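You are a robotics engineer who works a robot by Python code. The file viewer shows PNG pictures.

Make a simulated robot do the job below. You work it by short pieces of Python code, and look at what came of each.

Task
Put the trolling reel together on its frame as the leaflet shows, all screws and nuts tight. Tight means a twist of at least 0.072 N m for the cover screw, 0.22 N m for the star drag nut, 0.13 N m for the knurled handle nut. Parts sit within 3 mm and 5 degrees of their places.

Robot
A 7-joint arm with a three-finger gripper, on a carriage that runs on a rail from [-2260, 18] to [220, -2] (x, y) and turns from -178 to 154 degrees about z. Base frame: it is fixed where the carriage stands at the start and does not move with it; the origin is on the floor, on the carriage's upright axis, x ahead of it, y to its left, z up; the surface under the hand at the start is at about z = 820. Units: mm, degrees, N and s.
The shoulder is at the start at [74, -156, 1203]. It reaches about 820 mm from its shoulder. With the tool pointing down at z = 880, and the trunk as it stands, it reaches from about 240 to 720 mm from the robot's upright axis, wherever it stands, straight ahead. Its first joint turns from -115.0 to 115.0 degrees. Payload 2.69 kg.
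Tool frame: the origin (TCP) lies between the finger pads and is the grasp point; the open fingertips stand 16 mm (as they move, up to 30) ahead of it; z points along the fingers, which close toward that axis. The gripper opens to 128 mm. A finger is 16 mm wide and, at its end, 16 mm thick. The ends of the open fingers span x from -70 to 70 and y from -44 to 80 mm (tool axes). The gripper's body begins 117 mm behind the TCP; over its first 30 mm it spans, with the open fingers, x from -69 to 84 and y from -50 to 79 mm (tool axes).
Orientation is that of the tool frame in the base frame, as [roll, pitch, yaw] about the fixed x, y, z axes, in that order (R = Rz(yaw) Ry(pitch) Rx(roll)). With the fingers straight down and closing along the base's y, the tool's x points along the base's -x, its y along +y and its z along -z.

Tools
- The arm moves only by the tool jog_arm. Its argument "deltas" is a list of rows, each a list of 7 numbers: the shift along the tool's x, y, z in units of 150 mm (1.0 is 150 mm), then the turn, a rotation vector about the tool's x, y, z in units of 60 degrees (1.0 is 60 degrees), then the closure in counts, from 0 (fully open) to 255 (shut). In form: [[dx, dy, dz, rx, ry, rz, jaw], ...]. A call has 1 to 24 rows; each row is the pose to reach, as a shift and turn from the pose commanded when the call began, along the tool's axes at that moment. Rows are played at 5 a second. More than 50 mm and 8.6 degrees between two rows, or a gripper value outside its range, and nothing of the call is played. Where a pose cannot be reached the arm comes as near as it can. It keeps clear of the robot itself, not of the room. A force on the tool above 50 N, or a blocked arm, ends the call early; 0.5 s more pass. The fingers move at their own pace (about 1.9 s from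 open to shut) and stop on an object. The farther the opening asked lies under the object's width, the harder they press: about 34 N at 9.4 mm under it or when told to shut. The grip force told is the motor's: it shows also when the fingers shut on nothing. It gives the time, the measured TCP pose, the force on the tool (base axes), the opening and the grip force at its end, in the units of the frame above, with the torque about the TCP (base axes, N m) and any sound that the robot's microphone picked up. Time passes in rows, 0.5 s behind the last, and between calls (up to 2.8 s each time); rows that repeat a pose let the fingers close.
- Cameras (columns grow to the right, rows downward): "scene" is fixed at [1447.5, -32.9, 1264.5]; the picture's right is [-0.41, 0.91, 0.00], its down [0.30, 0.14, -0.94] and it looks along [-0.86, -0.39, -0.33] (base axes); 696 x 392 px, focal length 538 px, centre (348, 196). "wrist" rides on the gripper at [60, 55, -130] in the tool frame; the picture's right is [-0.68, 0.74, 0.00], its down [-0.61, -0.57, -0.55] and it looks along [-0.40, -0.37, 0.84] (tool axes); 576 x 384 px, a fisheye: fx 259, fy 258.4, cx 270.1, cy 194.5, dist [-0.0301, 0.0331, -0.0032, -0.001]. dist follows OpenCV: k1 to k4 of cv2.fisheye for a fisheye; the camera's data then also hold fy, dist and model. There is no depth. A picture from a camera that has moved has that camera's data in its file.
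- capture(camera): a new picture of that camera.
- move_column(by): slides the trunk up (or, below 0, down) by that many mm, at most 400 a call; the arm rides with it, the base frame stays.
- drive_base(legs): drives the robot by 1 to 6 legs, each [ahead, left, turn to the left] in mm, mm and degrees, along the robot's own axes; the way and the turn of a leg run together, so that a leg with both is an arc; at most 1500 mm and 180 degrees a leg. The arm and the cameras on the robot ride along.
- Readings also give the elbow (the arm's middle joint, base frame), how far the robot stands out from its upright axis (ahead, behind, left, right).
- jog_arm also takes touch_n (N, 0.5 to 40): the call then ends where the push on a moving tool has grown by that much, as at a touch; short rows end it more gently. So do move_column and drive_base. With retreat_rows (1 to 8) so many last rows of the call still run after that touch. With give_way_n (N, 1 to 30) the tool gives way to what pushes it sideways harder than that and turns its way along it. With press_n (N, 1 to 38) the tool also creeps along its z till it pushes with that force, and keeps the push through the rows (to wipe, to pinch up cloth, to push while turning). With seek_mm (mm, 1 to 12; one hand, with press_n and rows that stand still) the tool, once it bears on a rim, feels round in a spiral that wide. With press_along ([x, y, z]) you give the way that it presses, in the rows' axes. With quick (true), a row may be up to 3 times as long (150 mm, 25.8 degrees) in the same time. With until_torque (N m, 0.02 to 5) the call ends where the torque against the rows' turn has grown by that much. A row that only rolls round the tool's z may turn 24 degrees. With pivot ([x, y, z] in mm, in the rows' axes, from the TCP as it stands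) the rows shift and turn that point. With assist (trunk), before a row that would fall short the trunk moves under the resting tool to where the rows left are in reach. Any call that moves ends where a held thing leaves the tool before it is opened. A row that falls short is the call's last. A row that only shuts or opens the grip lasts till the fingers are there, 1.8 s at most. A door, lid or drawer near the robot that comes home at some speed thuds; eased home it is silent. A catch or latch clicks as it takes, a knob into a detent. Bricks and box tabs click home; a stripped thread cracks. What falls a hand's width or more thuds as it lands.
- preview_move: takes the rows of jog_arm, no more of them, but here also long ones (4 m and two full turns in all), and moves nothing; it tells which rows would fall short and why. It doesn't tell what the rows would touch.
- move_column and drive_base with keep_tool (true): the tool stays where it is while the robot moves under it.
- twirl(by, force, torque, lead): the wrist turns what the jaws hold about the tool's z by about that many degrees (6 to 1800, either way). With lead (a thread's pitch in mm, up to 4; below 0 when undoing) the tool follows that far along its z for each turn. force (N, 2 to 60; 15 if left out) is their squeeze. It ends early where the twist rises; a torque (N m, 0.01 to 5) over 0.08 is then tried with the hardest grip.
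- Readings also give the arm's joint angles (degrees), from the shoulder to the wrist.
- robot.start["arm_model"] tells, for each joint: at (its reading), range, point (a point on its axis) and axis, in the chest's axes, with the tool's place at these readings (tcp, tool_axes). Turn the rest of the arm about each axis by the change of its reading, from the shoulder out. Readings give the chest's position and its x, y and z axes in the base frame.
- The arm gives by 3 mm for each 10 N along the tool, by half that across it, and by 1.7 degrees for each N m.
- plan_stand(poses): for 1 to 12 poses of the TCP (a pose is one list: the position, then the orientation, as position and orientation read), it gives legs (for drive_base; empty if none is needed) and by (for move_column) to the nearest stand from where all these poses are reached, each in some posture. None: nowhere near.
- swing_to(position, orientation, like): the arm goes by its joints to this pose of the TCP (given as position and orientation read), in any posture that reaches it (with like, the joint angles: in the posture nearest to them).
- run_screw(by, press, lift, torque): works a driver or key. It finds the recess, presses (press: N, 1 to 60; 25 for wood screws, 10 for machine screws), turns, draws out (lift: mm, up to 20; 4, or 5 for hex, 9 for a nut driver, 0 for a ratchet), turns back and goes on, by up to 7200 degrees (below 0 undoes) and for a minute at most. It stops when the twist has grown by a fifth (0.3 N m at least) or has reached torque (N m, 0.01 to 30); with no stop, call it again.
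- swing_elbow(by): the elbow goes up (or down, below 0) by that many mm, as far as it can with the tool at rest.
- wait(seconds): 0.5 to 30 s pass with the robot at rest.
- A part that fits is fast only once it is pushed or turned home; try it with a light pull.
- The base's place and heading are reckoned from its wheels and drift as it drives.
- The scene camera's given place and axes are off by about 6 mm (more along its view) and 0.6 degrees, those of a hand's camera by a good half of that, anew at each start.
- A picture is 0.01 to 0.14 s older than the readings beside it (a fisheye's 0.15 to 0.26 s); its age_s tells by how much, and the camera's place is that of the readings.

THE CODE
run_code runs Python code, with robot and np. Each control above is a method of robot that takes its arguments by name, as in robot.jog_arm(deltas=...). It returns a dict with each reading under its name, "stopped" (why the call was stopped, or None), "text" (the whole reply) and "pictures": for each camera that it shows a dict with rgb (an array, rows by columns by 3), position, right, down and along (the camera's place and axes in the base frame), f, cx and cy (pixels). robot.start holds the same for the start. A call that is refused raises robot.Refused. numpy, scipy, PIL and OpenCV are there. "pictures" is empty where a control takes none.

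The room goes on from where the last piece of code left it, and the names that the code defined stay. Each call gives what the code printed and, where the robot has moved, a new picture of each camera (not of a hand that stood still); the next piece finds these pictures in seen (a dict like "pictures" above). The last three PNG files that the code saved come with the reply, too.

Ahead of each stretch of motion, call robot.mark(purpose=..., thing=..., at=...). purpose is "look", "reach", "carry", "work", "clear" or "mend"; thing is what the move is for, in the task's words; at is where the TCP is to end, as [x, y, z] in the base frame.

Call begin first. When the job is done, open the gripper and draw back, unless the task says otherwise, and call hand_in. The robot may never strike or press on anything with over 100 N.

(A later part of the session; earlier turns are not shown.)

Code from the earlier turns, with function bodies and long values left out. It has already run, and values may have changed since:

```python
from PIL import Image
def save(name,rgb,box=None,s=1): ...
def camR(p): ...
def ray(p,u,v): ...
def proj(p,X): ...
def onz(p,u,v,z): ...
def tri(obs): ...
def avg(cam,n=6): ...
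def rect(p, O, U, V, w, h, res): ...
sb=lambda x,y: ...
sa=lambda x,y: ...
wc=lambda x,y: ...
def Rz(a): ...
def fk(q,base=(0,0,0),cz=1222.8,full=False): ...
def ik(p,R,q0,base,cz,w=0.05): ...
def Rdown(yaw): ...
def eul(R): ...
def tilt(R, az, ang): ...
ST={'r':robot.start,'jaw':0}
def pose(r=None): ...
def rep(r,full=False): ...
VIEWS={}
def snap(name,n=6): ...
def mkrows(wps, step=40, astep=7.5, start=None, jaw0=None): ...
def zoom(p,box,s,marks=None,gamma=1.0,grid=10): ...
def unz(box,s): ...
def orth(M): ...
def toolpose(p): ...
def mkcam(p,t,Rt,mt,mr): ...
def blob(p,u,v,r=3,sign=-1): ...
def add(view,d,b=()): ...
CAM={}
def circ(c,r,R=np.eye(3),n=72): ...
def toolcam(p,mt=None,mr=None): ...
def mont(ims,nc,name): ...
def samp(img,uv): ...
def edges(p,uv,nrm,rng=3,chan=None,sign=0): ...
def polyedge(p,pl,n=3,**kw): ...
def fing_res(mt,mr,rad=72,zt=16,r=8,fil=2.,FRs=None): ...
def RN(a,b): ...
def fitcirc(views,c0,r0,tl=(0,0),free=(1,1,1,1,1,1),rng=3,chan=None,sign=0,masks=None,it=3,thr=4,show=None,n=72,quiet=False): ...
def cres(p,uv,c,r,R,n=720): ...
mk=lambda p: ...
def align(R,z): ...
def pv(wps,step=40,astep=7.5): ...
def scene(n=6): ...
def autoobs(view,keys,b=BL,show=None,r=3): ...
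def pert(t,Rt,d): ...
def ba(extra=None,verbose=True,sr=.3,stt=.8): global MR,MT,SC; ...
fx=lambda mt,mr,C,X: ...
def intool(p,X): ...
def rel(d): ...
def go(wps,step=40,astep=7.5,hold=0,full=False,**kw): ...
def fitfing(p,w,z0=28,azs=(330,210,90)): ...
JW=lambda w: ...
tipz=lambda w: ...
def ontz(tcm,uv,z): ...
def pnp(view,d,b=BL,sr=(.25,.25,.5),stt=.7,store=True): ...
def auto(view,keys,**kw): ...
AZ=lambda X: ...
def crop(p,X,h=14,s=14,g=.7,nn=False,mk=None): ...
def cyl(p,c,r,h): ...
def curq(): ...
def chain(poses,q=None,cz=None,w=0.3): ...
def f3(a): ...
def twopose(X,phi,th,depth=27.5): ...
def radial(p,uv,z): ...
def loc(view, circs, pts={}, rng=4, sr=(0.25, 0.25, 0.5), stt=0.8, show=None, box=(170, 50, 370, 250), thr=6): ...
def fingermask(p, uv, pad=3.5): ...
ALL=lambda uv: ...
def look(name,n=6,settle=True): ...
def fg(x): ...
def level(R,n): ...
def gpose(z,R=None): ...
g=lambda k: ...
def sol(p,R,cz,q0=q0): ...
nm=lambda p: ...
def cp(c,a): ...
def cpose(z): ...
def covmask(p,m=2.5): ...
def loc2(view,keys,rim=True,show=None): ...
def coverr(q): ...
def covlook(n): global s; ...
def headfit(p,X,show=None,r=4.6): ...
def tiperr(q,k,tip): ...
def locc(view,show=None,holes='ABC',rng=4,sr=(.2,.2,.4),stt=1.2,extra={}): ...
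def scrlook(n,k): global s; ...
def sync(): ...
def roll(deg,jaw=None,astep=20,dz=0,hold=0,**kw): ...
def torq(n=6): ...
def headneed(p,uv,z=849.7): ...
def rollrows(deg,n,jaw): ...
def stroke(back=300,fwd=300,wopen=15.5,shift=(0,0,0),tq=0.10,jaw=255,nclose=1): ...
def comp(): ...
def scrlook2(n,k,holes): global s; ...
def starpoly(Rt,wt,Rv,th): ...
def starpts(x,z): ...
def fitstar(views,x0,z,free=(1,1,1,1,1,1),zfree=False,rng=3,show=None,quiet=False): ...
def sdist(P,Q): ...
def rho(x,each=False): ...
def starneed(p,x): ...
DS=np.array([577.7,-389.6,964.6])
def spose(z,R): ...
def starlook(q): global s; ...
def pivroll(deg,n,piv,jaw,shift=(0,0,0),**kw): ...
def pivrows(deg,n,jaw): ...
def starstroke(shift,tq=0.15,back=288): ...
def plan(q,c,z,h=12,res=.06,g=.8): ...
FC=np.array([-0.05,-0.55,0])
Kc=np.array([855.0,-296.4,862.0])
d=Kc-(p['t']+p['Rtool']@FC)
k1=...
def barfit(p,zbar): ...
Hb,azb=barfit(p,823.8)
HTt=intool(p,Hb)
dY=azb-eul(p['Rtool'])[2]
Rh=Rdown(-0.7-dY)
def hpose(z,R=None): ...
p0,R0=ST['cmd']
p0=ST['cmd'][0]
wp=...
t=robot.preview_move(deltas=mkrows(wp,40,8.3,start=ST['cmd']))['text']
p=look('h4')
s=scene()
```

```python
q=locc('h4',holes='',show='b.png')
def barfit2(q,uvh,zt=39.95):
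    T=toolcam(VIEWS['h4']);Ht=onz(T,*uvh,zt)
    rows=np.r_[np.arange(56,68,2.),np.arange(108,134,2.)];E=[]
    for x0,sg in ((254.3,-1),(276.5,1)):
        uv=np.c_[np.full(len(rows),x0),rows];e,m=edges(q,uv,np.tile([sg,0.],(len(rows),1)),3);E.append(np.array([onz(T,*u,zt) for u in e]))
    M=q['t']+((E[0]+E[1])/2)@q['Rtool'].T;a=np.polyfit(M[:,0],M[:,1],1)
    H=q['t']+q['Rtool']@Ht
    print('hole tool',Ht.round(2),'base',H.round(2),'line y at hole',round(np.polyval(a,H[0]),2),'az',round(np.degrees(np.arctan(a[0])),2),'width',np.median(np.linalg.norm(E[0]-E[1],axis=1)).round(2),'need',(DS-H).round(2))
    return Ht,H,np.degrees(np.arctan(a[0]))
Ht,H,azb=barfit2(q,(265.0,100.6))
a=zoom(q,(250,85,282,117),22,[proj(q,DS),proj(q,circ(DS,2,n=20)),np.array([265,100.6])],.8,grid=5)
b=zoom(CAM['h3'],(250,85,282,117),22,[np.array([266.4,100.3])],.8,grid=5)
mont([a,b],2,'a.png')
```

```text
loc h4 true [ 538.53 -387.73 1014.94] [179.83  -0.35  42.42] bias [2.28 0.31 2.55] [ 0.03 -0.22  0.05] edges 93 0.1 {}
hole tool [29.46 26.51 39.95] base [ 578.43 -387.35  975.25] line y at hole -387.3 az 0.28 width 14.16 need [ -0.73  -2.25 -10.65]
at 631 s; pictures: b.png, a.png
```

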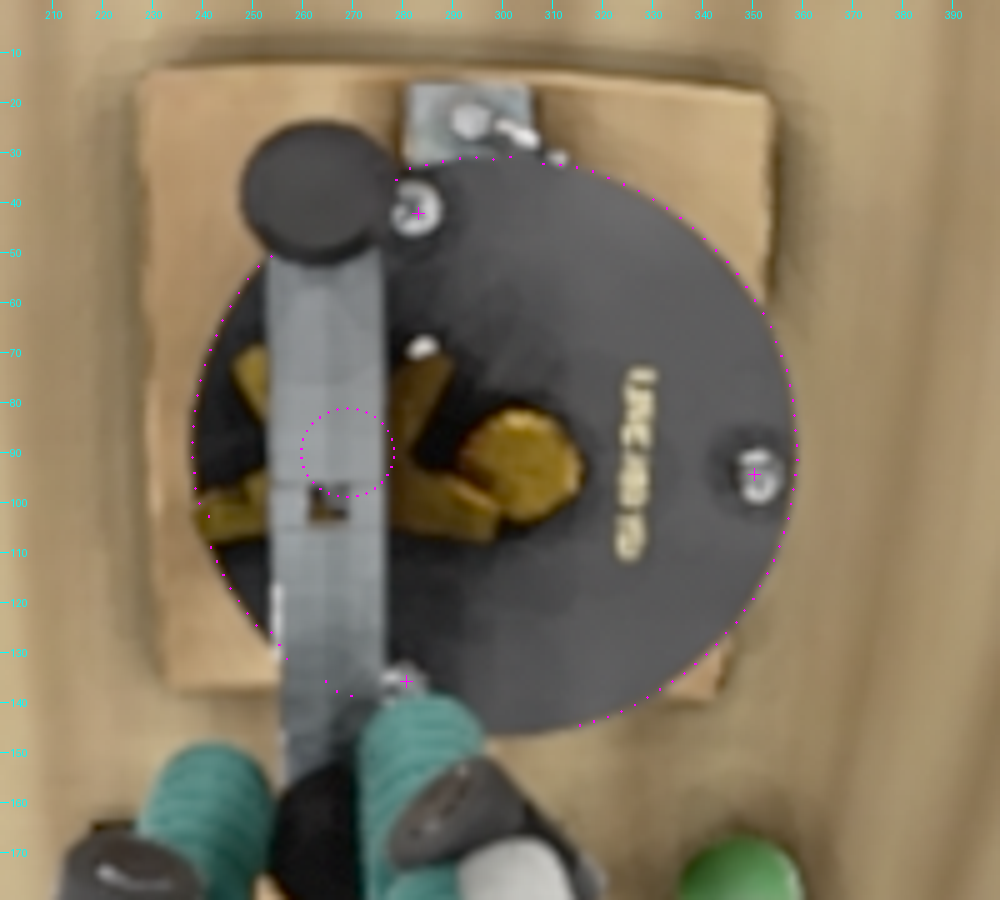

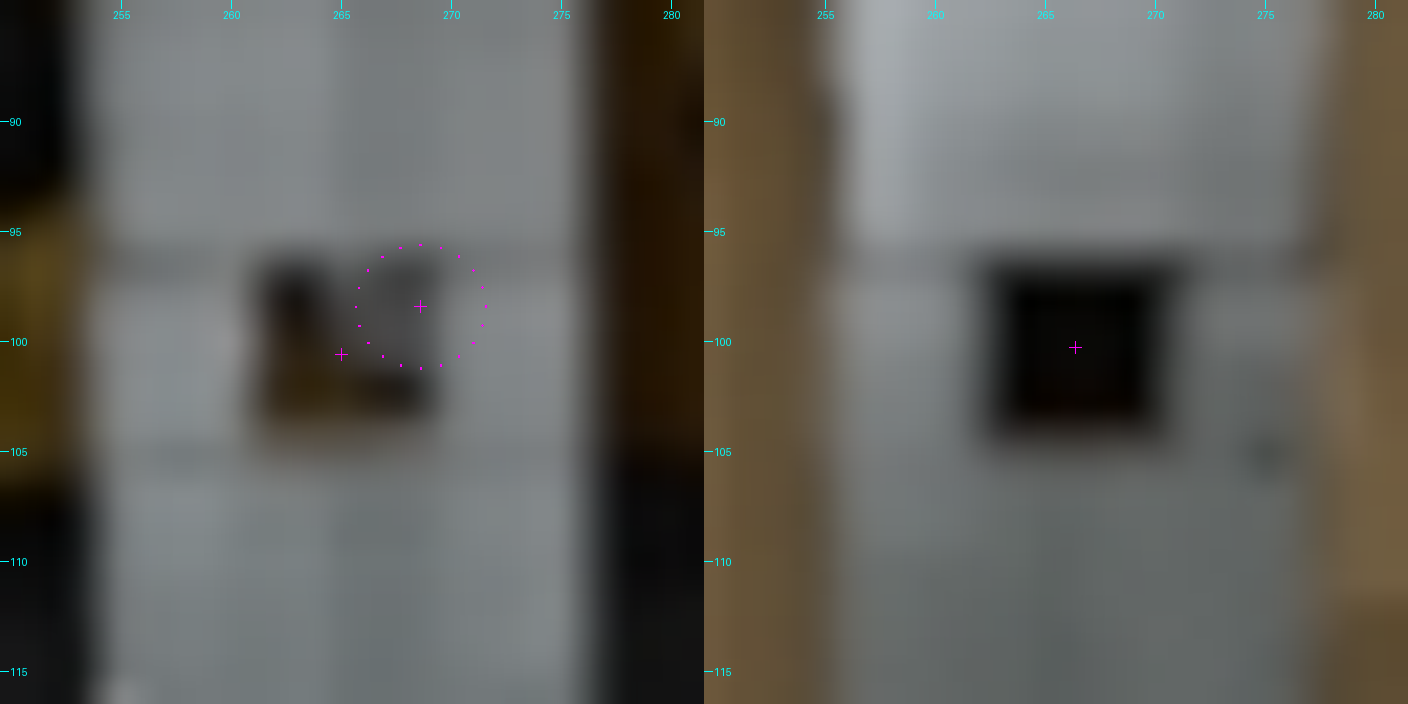

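```python
def hmove(d,da=0):
    p0,R0=ST['cmd'];R1=Rz(da)@R0;return (p0+R0@Ht+np.array(d,float)-R1@Ht,R1)
r=go([(*hmove([-.6,-1.8,-4.5],-1.0),None,2)],touch_n=2)
def hlook(n):
    global s
    p=look(n);print(ST['r']['mean force']);q=locc(n,holes='');H=q['t']+q['Rtool']@Ht
    print('hole',H.round(2),'need',(DS-H).round(2))
    a=zoom(q,(245,80,285,120),18,[proj(q,DS),proj(q,circ(DS,2,n=20)),np.array([265,100.6])],.8,grid=5)
    s=scene();b=zoom(s,(340,160,385,205),16,[proj(s,H)],.6,grid=5)
    mont([a,b],2,'a.png');return q
q=hlook('h5')
```

```text
pos [535.8, -388.8, 1008.0] ori [-180.0, -0.1, 41.9] F [-0.5, -0.7, -0.8] T [0.04, 0.03, 0.0] w 16.8 g 26.9 q [0.6, 32.1, 12.7, 113.9, -16.7, 62.4, 57.3] cz 1126.0 | stopped: None
   > joints allow a turn about the tool's z of: [120.0, -250.0]
   err [-0.8  0.6 -1.5] [ 0.07 -0.07  0.27]
[0.67, 0.27, -0.28]
loc h5 true [ 536.74 -389.05 1010.03] [179.86  -0.26  41.95] bias [ 1.67 -0.44  2.32] [-0.03 -0.17  0.01] edges 95 0.11 {}
hole [ 576.57 -389.03  970.28] need [ 1.13 -0.57 -5.68]
at 632 s; pictures: scene, wrist, a.png
```

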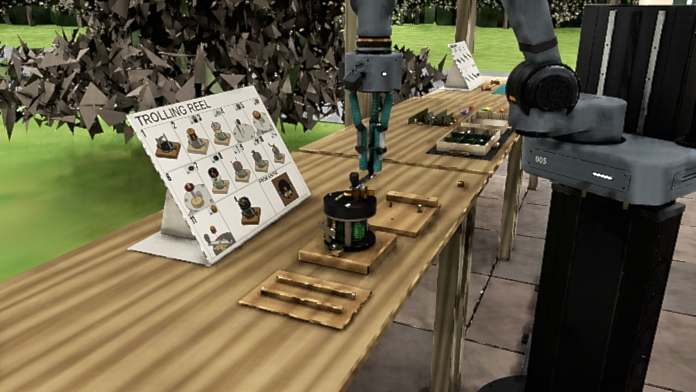

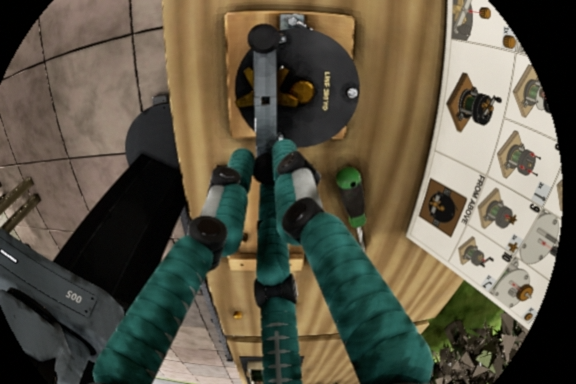

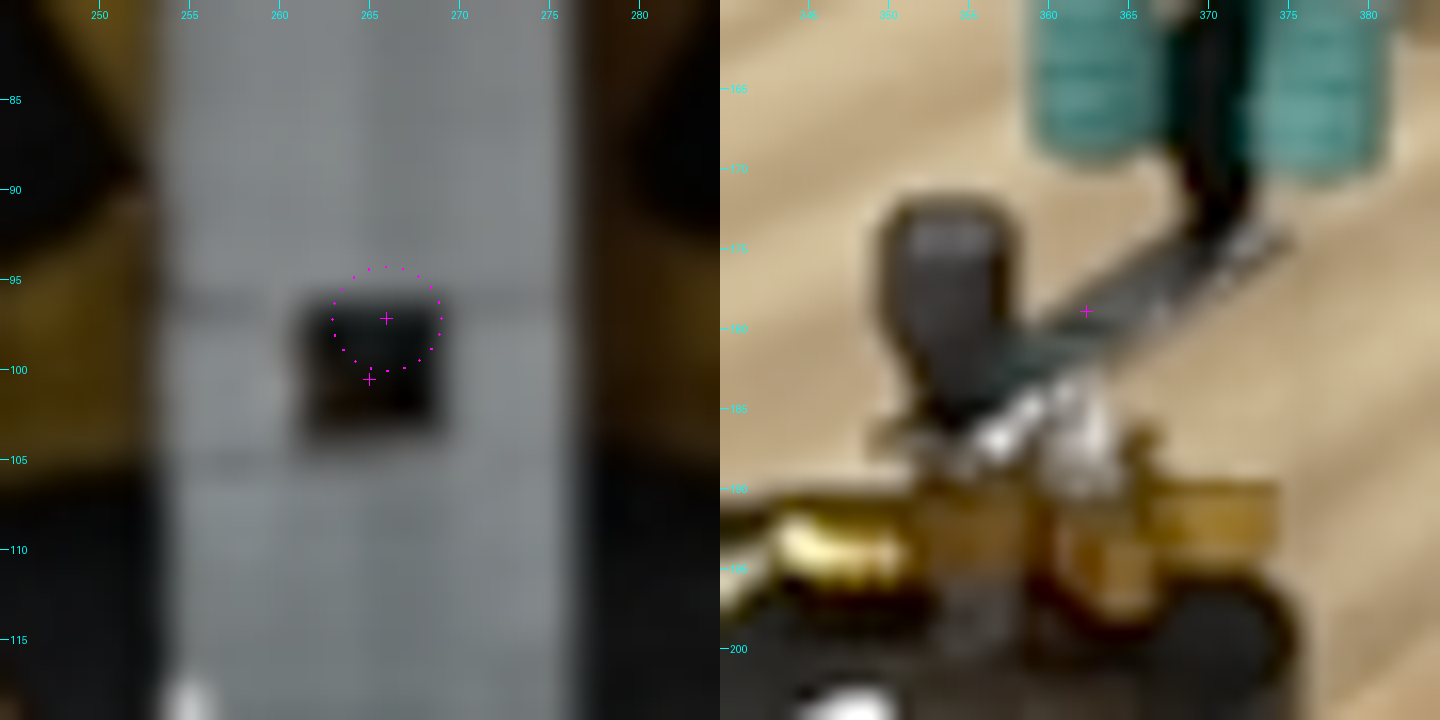

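```python
p0,R0=ST['cmd'];d=np.array([1.0,-.4,0])
r=go([(p0+d,None,None),(p0+d+[0,0,-18],None,None,1.0)],touch_n=1.5)
q=hlook('h6')
```

```text
pos [536.1, -389.6, 1000.9] ori [-180.0, -0.1, 41.9] F [-0.1, 0.1, -0.8] T [0.01, 0.02, -0.03] w 16.8 g 26.1 q [0.4, 32.2, 13.7, 114.2, -16.2, 60.8, 57.9] cz 1126.0 | stopped: stopped in row 10: the force on the tool changed by as much as was asked; the commanded pose now lies on the row's line, as far along as the tool got
   > joints allow a turn about the tool's z of: [120.0, -250.0]
   > stopped in row 10: the force on the tool changed by as much as was asked; the commanded pose now lies on the row's line, as far along as the tool got
   err [-1.5  0.2  0. ] [ 0.07 -0.07  0.27]
[-0.92, 0.04, -0.34]
loc h6 true [ 538.74 -390.02 1003.19] [179.88  -0.11  41.91] bias [ 2.06 -0.74  2.45] [-0.08 -0.21  0.  ] edges 93 0.08 {}
hole [ 578.49 -390.08  963.35] need [-0.79  0.48  1.25]
at 635 s; pictures: scene, wrist, a.png
```

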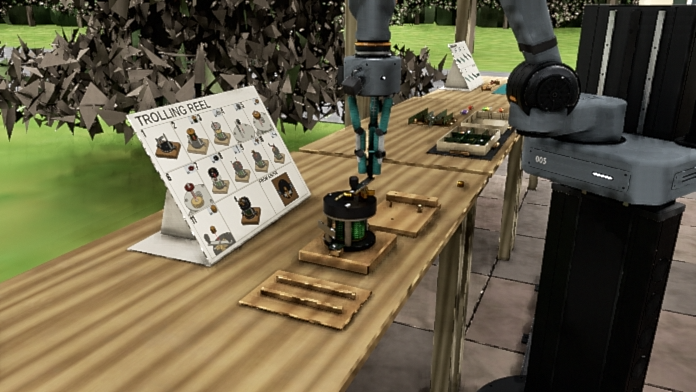

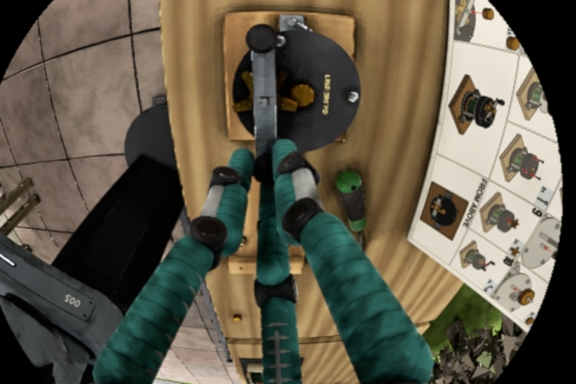

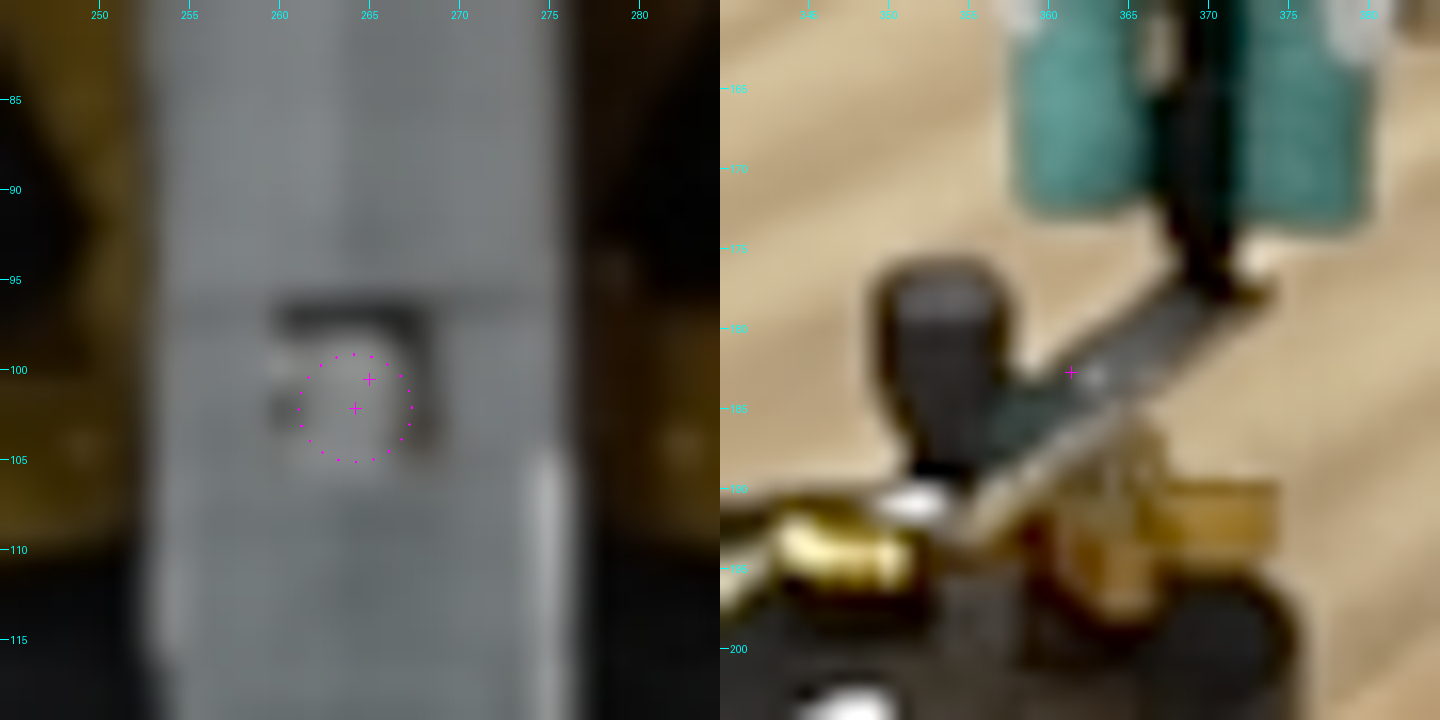

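```python
p0,R0=ST['cmd'];d=np.array([-.7,.25,0])
r=go([(p0+d,None,None,.3)],hold=7,press_n=1.5)
q=hlook('h7')
```

```text
pos [537.0, -390.5, 997.3] ori [-180.0, -0.1, 41.9] F [-0.9, -0.8, -0.2] T [0.0, 0.04, -0.03] w 16.8 g 26.1 q [0.3, 32.4, 14.0, 114.8, -15.9, 59.8, 58.1] cz 1126.0 | stopped: None
   > mean force: [-0.5, 0.07, -0.29]
   > joints allow a turn about the tool's z of: [120.0, -250.0]
   err [ 0.1 -1.   0.5] [ 0.07 -0.07  0.27]
[-0.73, -0.12, 0.78]
loc h7 true [ 538.31 -389.57 1000.15] [179.89  -0.18  41.85] bias [1.24 0.03 2.46] [ 0.01 -0.13  0.03] edges 94 0.07 {}
hole [ 578.09 -389.64  960.35] need [-0.39  0.04  4.25]
at 638 s; pictures: scene, wrist, a.png
```

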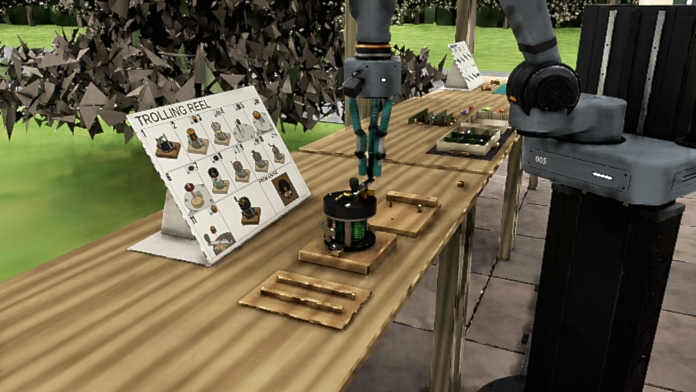

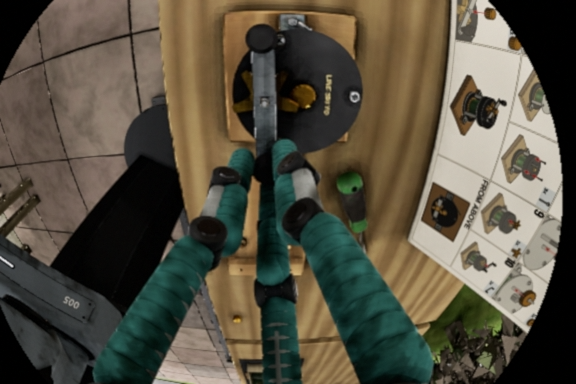

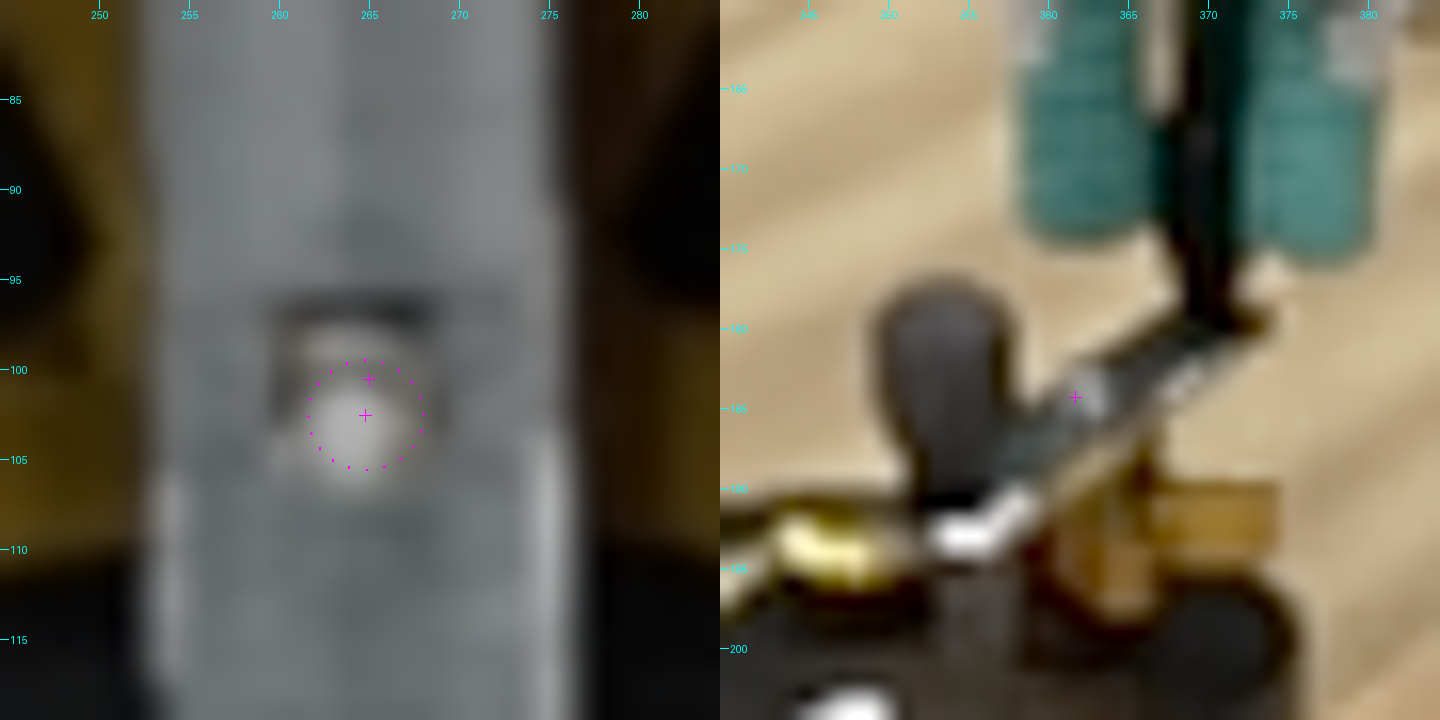

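```python
robot.mark(purpose='clear',thing='handle',at=[537,-390,998])
p0,R0=ST['cmd']
r=go([(p0+[-.2,0,.5],None,JW(27))],hold=1)
q=hlook('h8')
zoom(q,(215,5,315,200),5,[proj(q,DS)],.7).save('b.png')
```

```text
pos [537.0, -390.5, 997.3] ori [179.9, -0.1, 41.4] F [0.2, -0.6, -0.8] T [-0.01, 0.01, 0.01] w 27.4 g 0.1 q [0.2, 32.5, 14.0, 114.8, -15.9, 59.9, 58.6] cz 1126.0 | stopped: None
   > joints allow a turn about the tool's z of: [120.0, -250.0]
   err [ 0.3 -1.  -0. ] [-0.01 -0.14 -0.23]
[0.35, 0.19, 0.15]
loc h8 true [ 538.19 -389.67 1000.1 ] [179.87  -0.25  41.43] bias [1.71 0.54 2.44] [ 0.05 -0.16  0.05] edges 93 0.08 {}
hole [ 578.01 -390.01  960.34] need [-0.31  0.41  4.26]
at 639 s; pictures: scene, wrist, a.png, b.png
```

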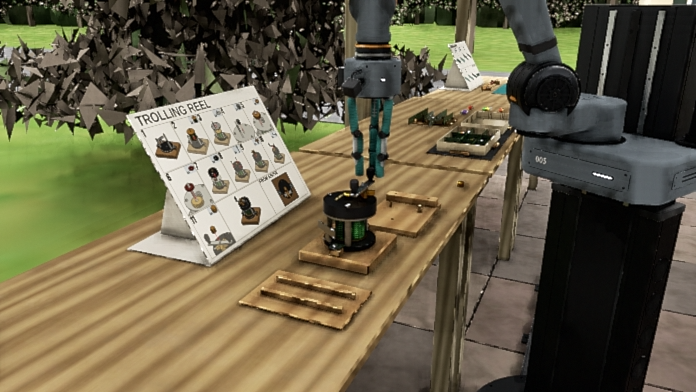

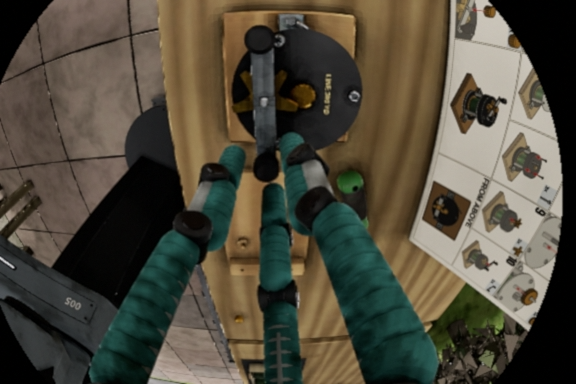

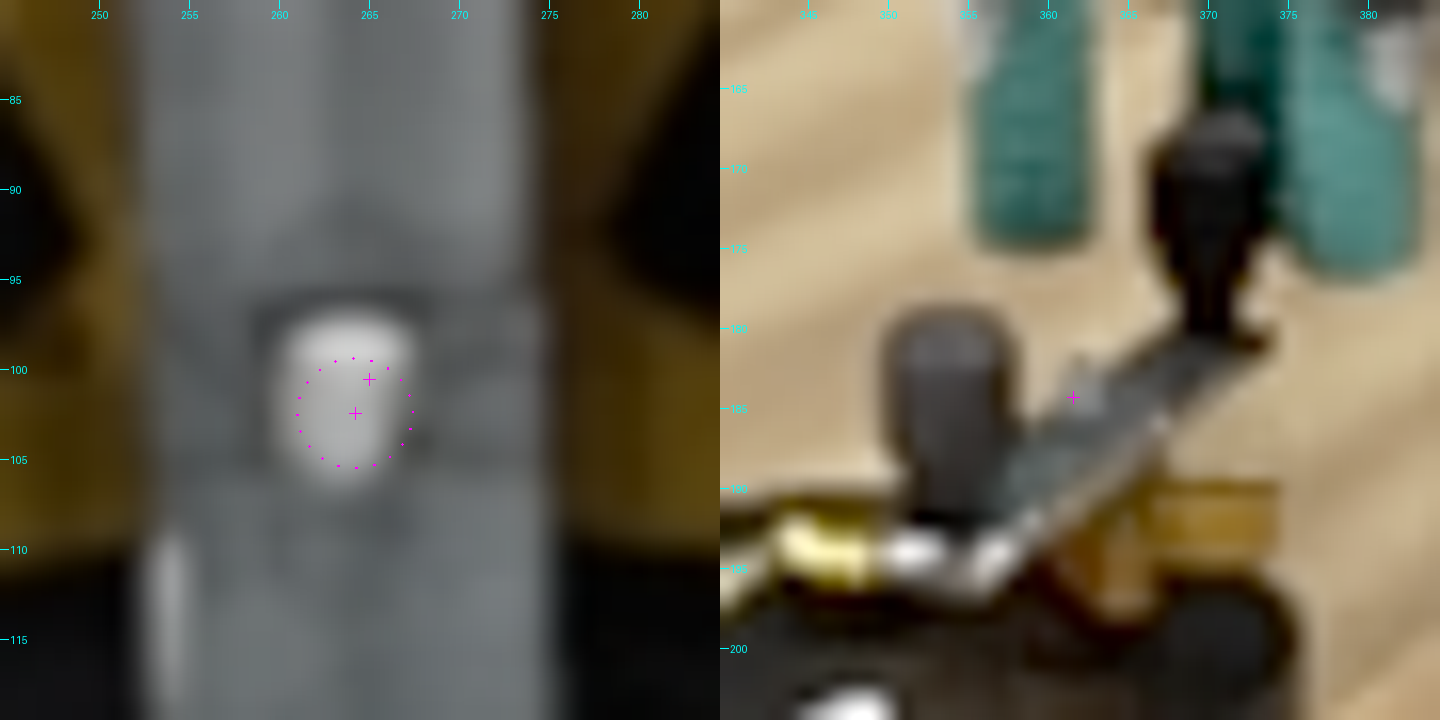

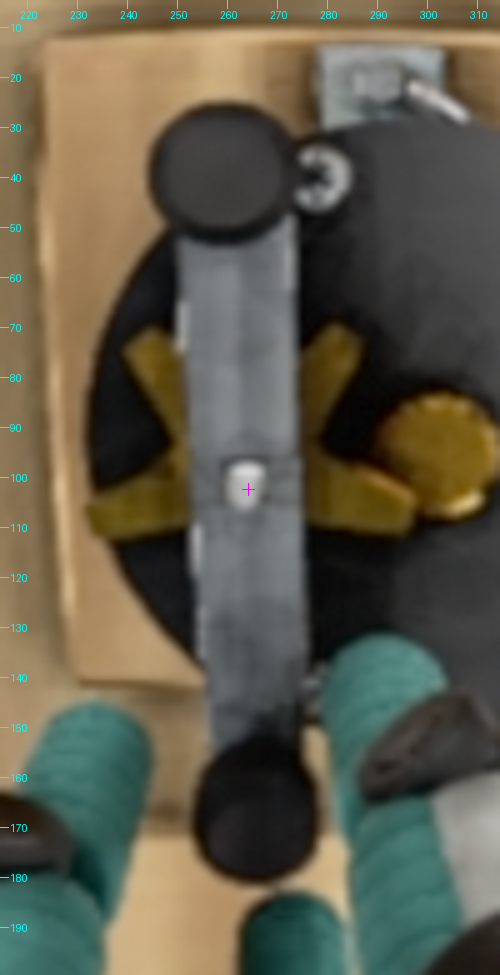

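```python
print(ST.keys()); print(ST['cmd']); print(pose())
print(list(CAM.keys()))
```

```text
dict_keys(['r', 'jaw', 'cmd'])
(array([ 536.7 , -389.53,  997.35]), array([[ 0.75,  0.66,  0.  ],
       [ 0.66, -0.75, -0.  ],
       [ 0.  ,  0.  , -1.  ]]))
(array([ 536.9, -390.5,  997.3]), array([[ 0.75,  0.66,  0.  ],
       [ 0.66, -0.75, -0.  ],
       [ 0.  ,  0.  , -1.  ]]))
['scene', 'start', 'v2', 'v3', 'v4', 'v5', 'v6', 'v7', 'v8', 'v9', 'v10', 'v11', 'v12', 'v13', 'v14', 'v15', 'v16', 'v17', 'v18', 'v19', 'v20', 'v21', 'v22', 'v23', 'v24', 'v25', 'v26', 'v27', 'v28', 'v29', 'v30', 'v31', 'v32', 'v33', 'v34', 'v35', 'v36', 'v37', 'v38', 'v39', 'v40', 'v41', 'v42', 'v43', 'g1', 'g2', 'w1', 'w2', 'w3', 'w4', 'w5', 'w6', 'w7', 'w8', 'w9', 'w10', 'w11', 'w12', 'c1', 'c2', 'c3', 'c4', 'c5', 'c6', 'c7', 'c8', 'c9', 'c10', 'c11', 'c12', 's1', 's2', 's3', 's4', 's5', 's6', 's7', 's8', 's9', 's10', 's11', 's12', 's13', 't1', 't2', 't3', 't4', 't5', 't6', 't7', 't8', 't9', 't10', 'u1', 'u2', 'u3', 'u4', 'u5', 'u6', 'r1', 'r2', 'r3', 'r4', 'r5', 'r6', 'r7', 'r8', 'r9', 'r10', 'h1', 'h2', 'h3', 'h4', 'h5', 'h6', 'h7', 'h8']
at 639 s; pictures: none, as the robot has not moved
```

```python
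N=np.array([77.5,-314,830.])
ims=[]
for k in ['u1','u2','t2','t3']:
    p=CAM[k];m=proj(p,N).astype(int);print(k,m,np.round(p['position'],1))
    ims.append(zoom(p,(m[0]-30,m[1]-30,m[0]+30,m[1]+30),8,[proj(p,circ(N,9,n=24)),proj(p,N)],.7,grid=10))
mont(ims,2,'a.png')
```

```text
u1 [206 142] [ 158.3 -272.1 1020.3]
u2 [198 155] [ 159.8 -271.1  997.6]
t2 [178   4] [ 141.7 -322.3  996.4]
t3 [181   2] [ 140.7 -324.   997.3]
at 639 s; pictures: a.png
```

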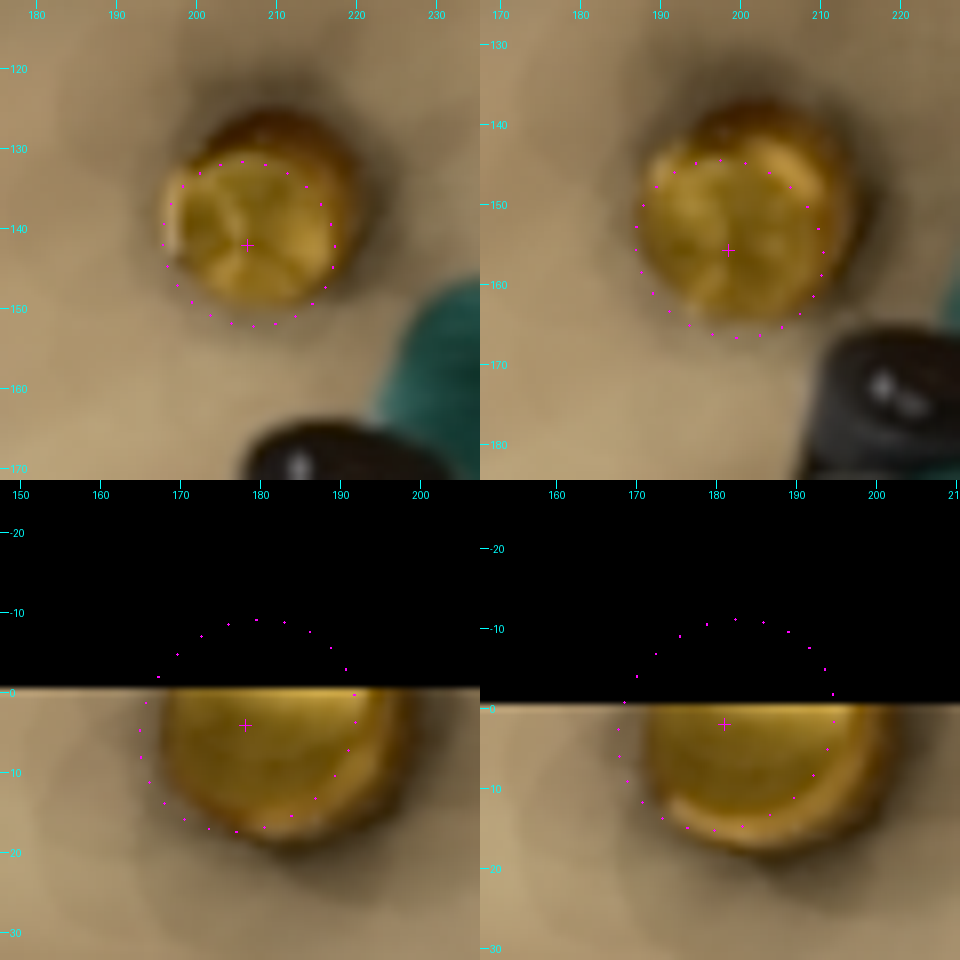

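```python
s=scene()
Image.fromarray(np.clip(s['rgb'],0,255).astype('uint8')).resize((1392,784),Image.BICUBIC).save('a.png')
Image.fromarray(np.clip(CAM['u1']['rgb'],0,255).astype('uint8')).resize((1152,768),Image.BICUBIC).save('b.png')
print(tri([(CAM['u1'],207,140),(CAM['u2'],200,153.5),(CAM['t2'],181,3),(CAM['t3'],184,1)]))
print(CAM['u1']['t'],eul(CAM['u1']['Rtool']),CAM['u2']['t'],eul(CAM['u2']['Rtool']))
p0,R0=ST['cmd']
wps=[((p0[0],p0[1],1030),None,JW(27)),((380,-370,1020),Rdown(65),JW(34)),((150,-325,935),Rdown(100),JW(38)),((79,-314,875),Rdown(105),JW(38)),((79,-314,852),Rdown(105),JW(38))]
pv(wps);print(len(mkrows(wps,start=ST['cmd'])))
```

```text
(array([  79.02, -312.85,  829.65]), [array([0.4, 0. ]), array([-0.6,  0. ]), array([0.2, 0.1]), array([-0.,  0.])])
[ 120.15 -337.44  895.81] [-179.68229600232186, -0.2863170069406945, 104.97204195451877] [ 121.74 -336.47  873.03] [-179.72590603510577, -0.2939182689633303, 104.96690669658506]
every row is in reach
16
at 639 s; pictures: scene, wrist, a.png, b.png
```

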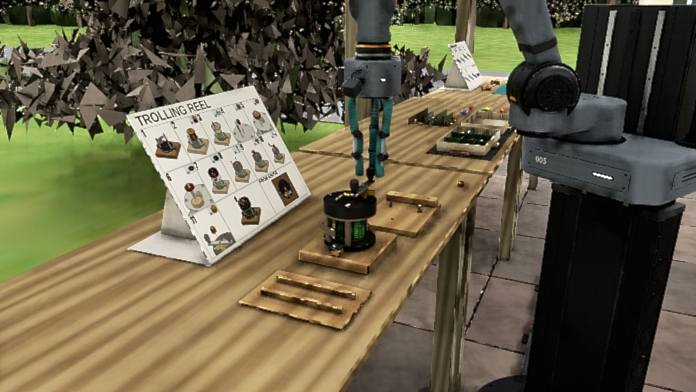

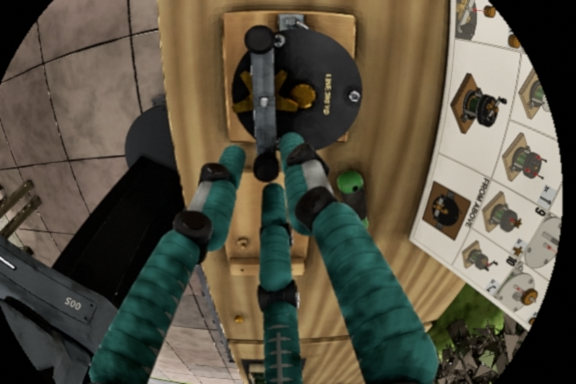

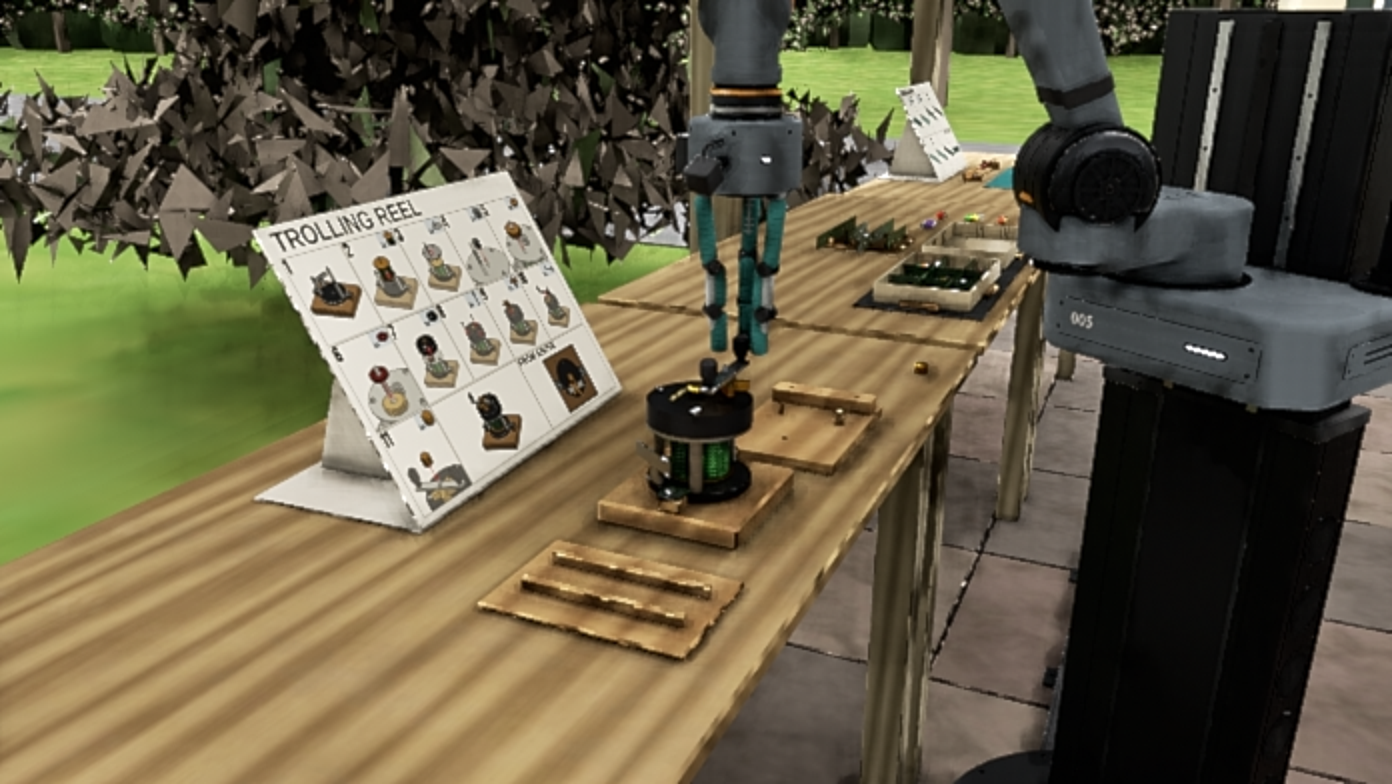

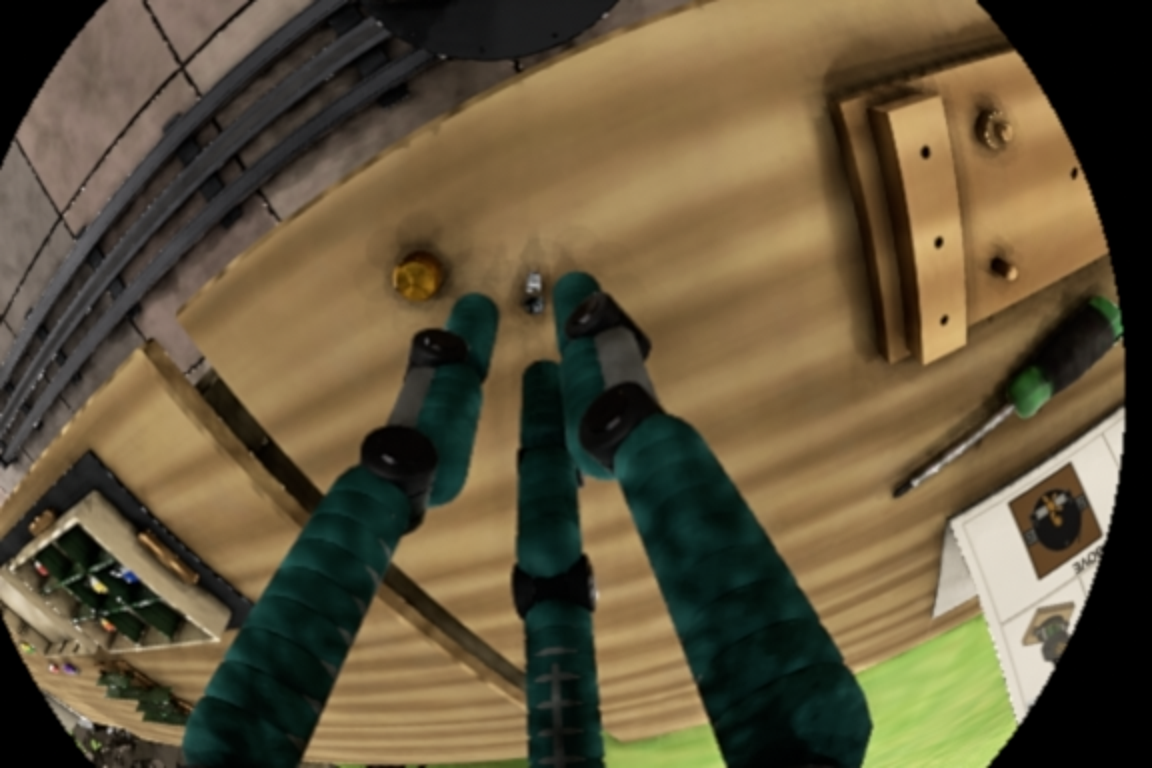

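```python
N=np.array([79,-312.9,829.7])
robot.mark(purpose='clear',thing='handle',at=[537,-390,1028])
p0,R0=ST['cmd']
r=go([((p0[0],p0[1],1028),None,JW(27),20)])
robot.mark(purpose='reach',thing='knurled handle nut',at=[79,-313,851])
r=go([((380,-365,1015),Rdown(65),JW(34)),((140,-322,925),Rdown(100),JW(36)),((79,-313,872),Rdown(105),JW(36))])
p=look('n1')
m=proj(p,N).astype(int)
zoom(p,(m[0]-60,m[1]-50,m[0]+60,m[1]+60),8,[proj(p,circ(N,9,n=24)),proj(p,N)],.7).save('a.png')
```

```text
pos [537.0, -391.2, 1028.8] ori [179.9, -0.1, 41.4] F [1.0, 0.5, 0.2] T [0.04, -0.03, 0.05] w 27.4 g 0.0 q [1.3, 31.0, 11.0, 110.6, -18.7, 68.5, 56.3] cz 1126.0 | stopped: None
   > joints allow a turn about the tool's z of: [120.0, -250.0]
   err [ 0.3 -1.7  0.8] [-0.01 -0.14 -0.23]
pos [77.6, -315.0, 874.1] ori [179.9, 0.3, 104.8] F [-0.1, -0.2, -0.2] T [0.02, 0.04, 0.0] w 36.1 g 0.1 q [35.8, 84.4, 29.1, 130.1, -5.5, 24.2, -82.9] cz 1125.7 | stopped: None
   > joints allow a turn about the tool's z of: [250.0, -90.0]
   err [-1.4 -2.   2.1] [-0.26 -0.17 -0.2 ]
at 643 s; pictures: scene, wrist, a.png
```

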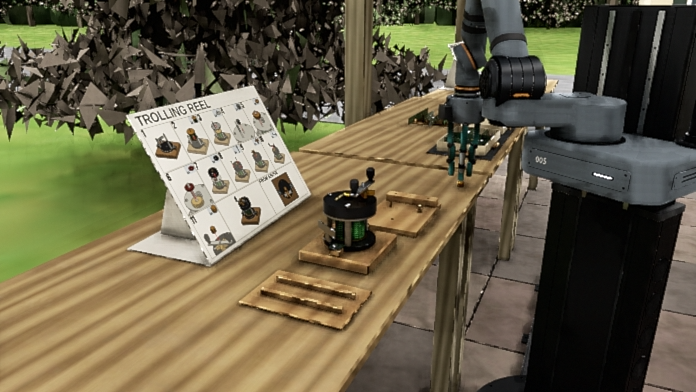

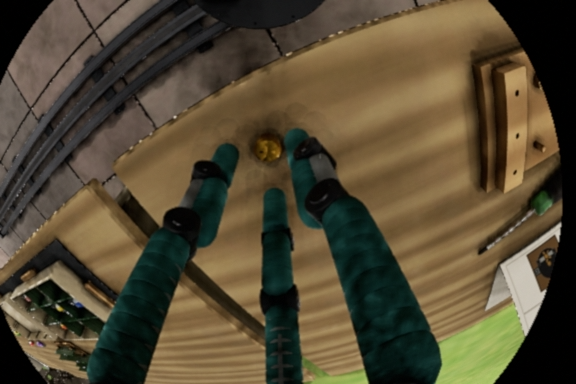

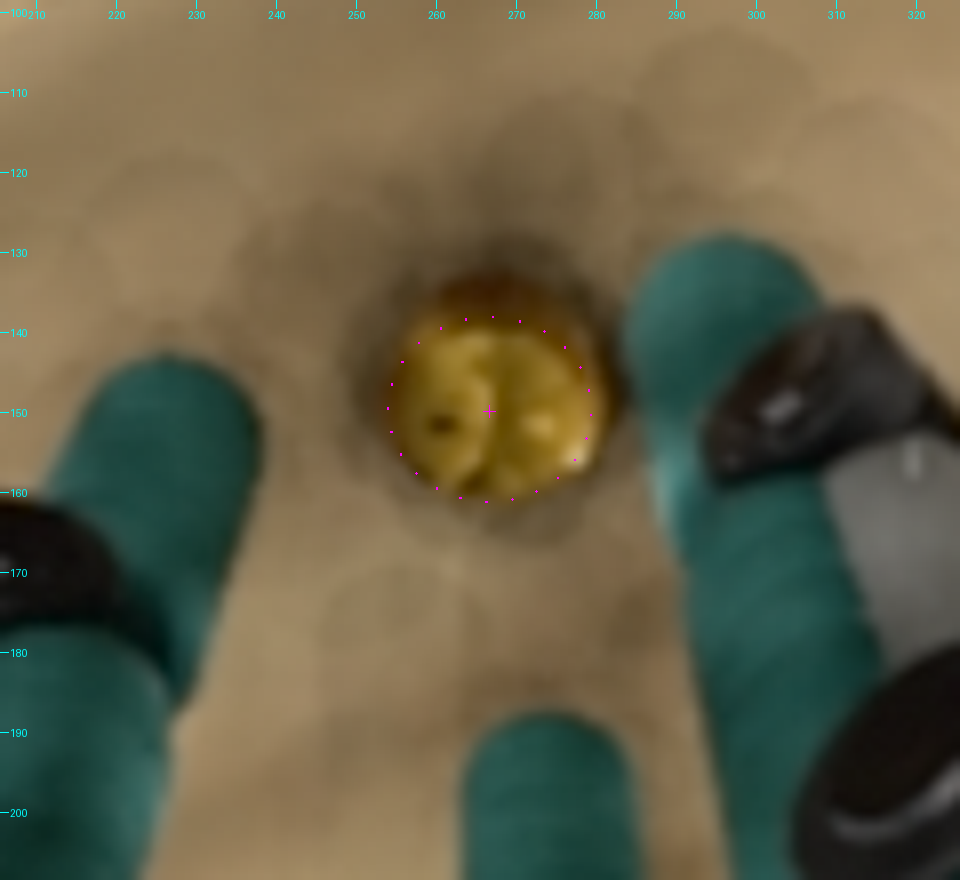

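```python
p=CAM['n1']
print(p['t'])
for c in ([78.6,-312.6],):
    a=zoom(p,(245,122,290,167),20,[proj(p,circ(np.r_[c,820.3],10,n=48)),proj(p,circ(np.r_[c,828.5],10,n=48)),proj(p,circ(np.r_[c,830.],8.3,n=48))],.7,grid=5)
a.save('a.png')
print(onz(p,267.5,150.3,830),onz(p,267.5,132.5,820.3),onz(p,254,148,827),onz(p,281.5,148,827),onz(p,267.5,161,829))
```

```text
[  77.32 -314.88  874.23]
[  79.41 -313.32  830.  ] [  84.08 -304.44  820.3 ] [  71.09 -308.3   827.  ] [  88.53 -317.54  827.  ] [  75.19 -321.24  829.  ]
at 643 s; pictures: a.png
```

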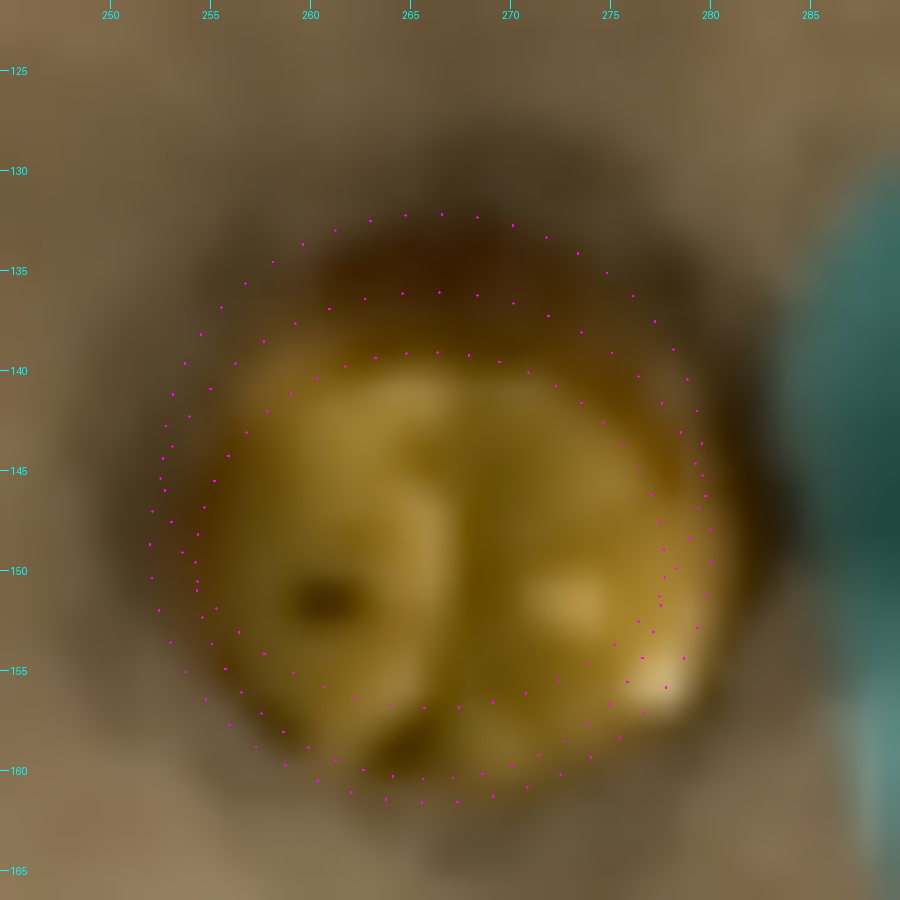

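```python
N=np.array([79.3,-312.9,830.])
r=go([((80.3,-312.2,860),None,JW(32)),((80.3,-312.2,850.8),None,JW(32),5)],touch_n=3)
p=look('n2');print(ST['r']['mean force'],p['t'],intool(p,N))
m=proj(p,N).astype(int)
zoom(p,(m[0]-60,m[1]-50,m[0]+60,m[1]+60),8,[proj(p,circ(N-[0,0,1.5],10,n=36)),proj(p,N)],.7).save('a.png')
```

```text
pos [80.4, -314.3, 851.0] ori [-180.0, 0.3, 104.8] F [-0.5, 0.5, 0.6] T [-0.01, 0.02, 0.03] w 32.3 g 0.1 q [34.8, 85.5, 33.7, 130.2, -4.1, 18.5, -81.4] cz 1125.6 | stopped: None
   > joints allow a turn about the tool's z of: [250.0, -90.0]
   err [ 0.1 -2.1  0.2] [-0.29 -0.08 -0.2 ]
[-0.49, -0.06, 0.29] [  79.3 -314.5  851.4] [ 1.62  0.41 21.4 ]
at 645 s; pictures: scene, wrist, a.png
```

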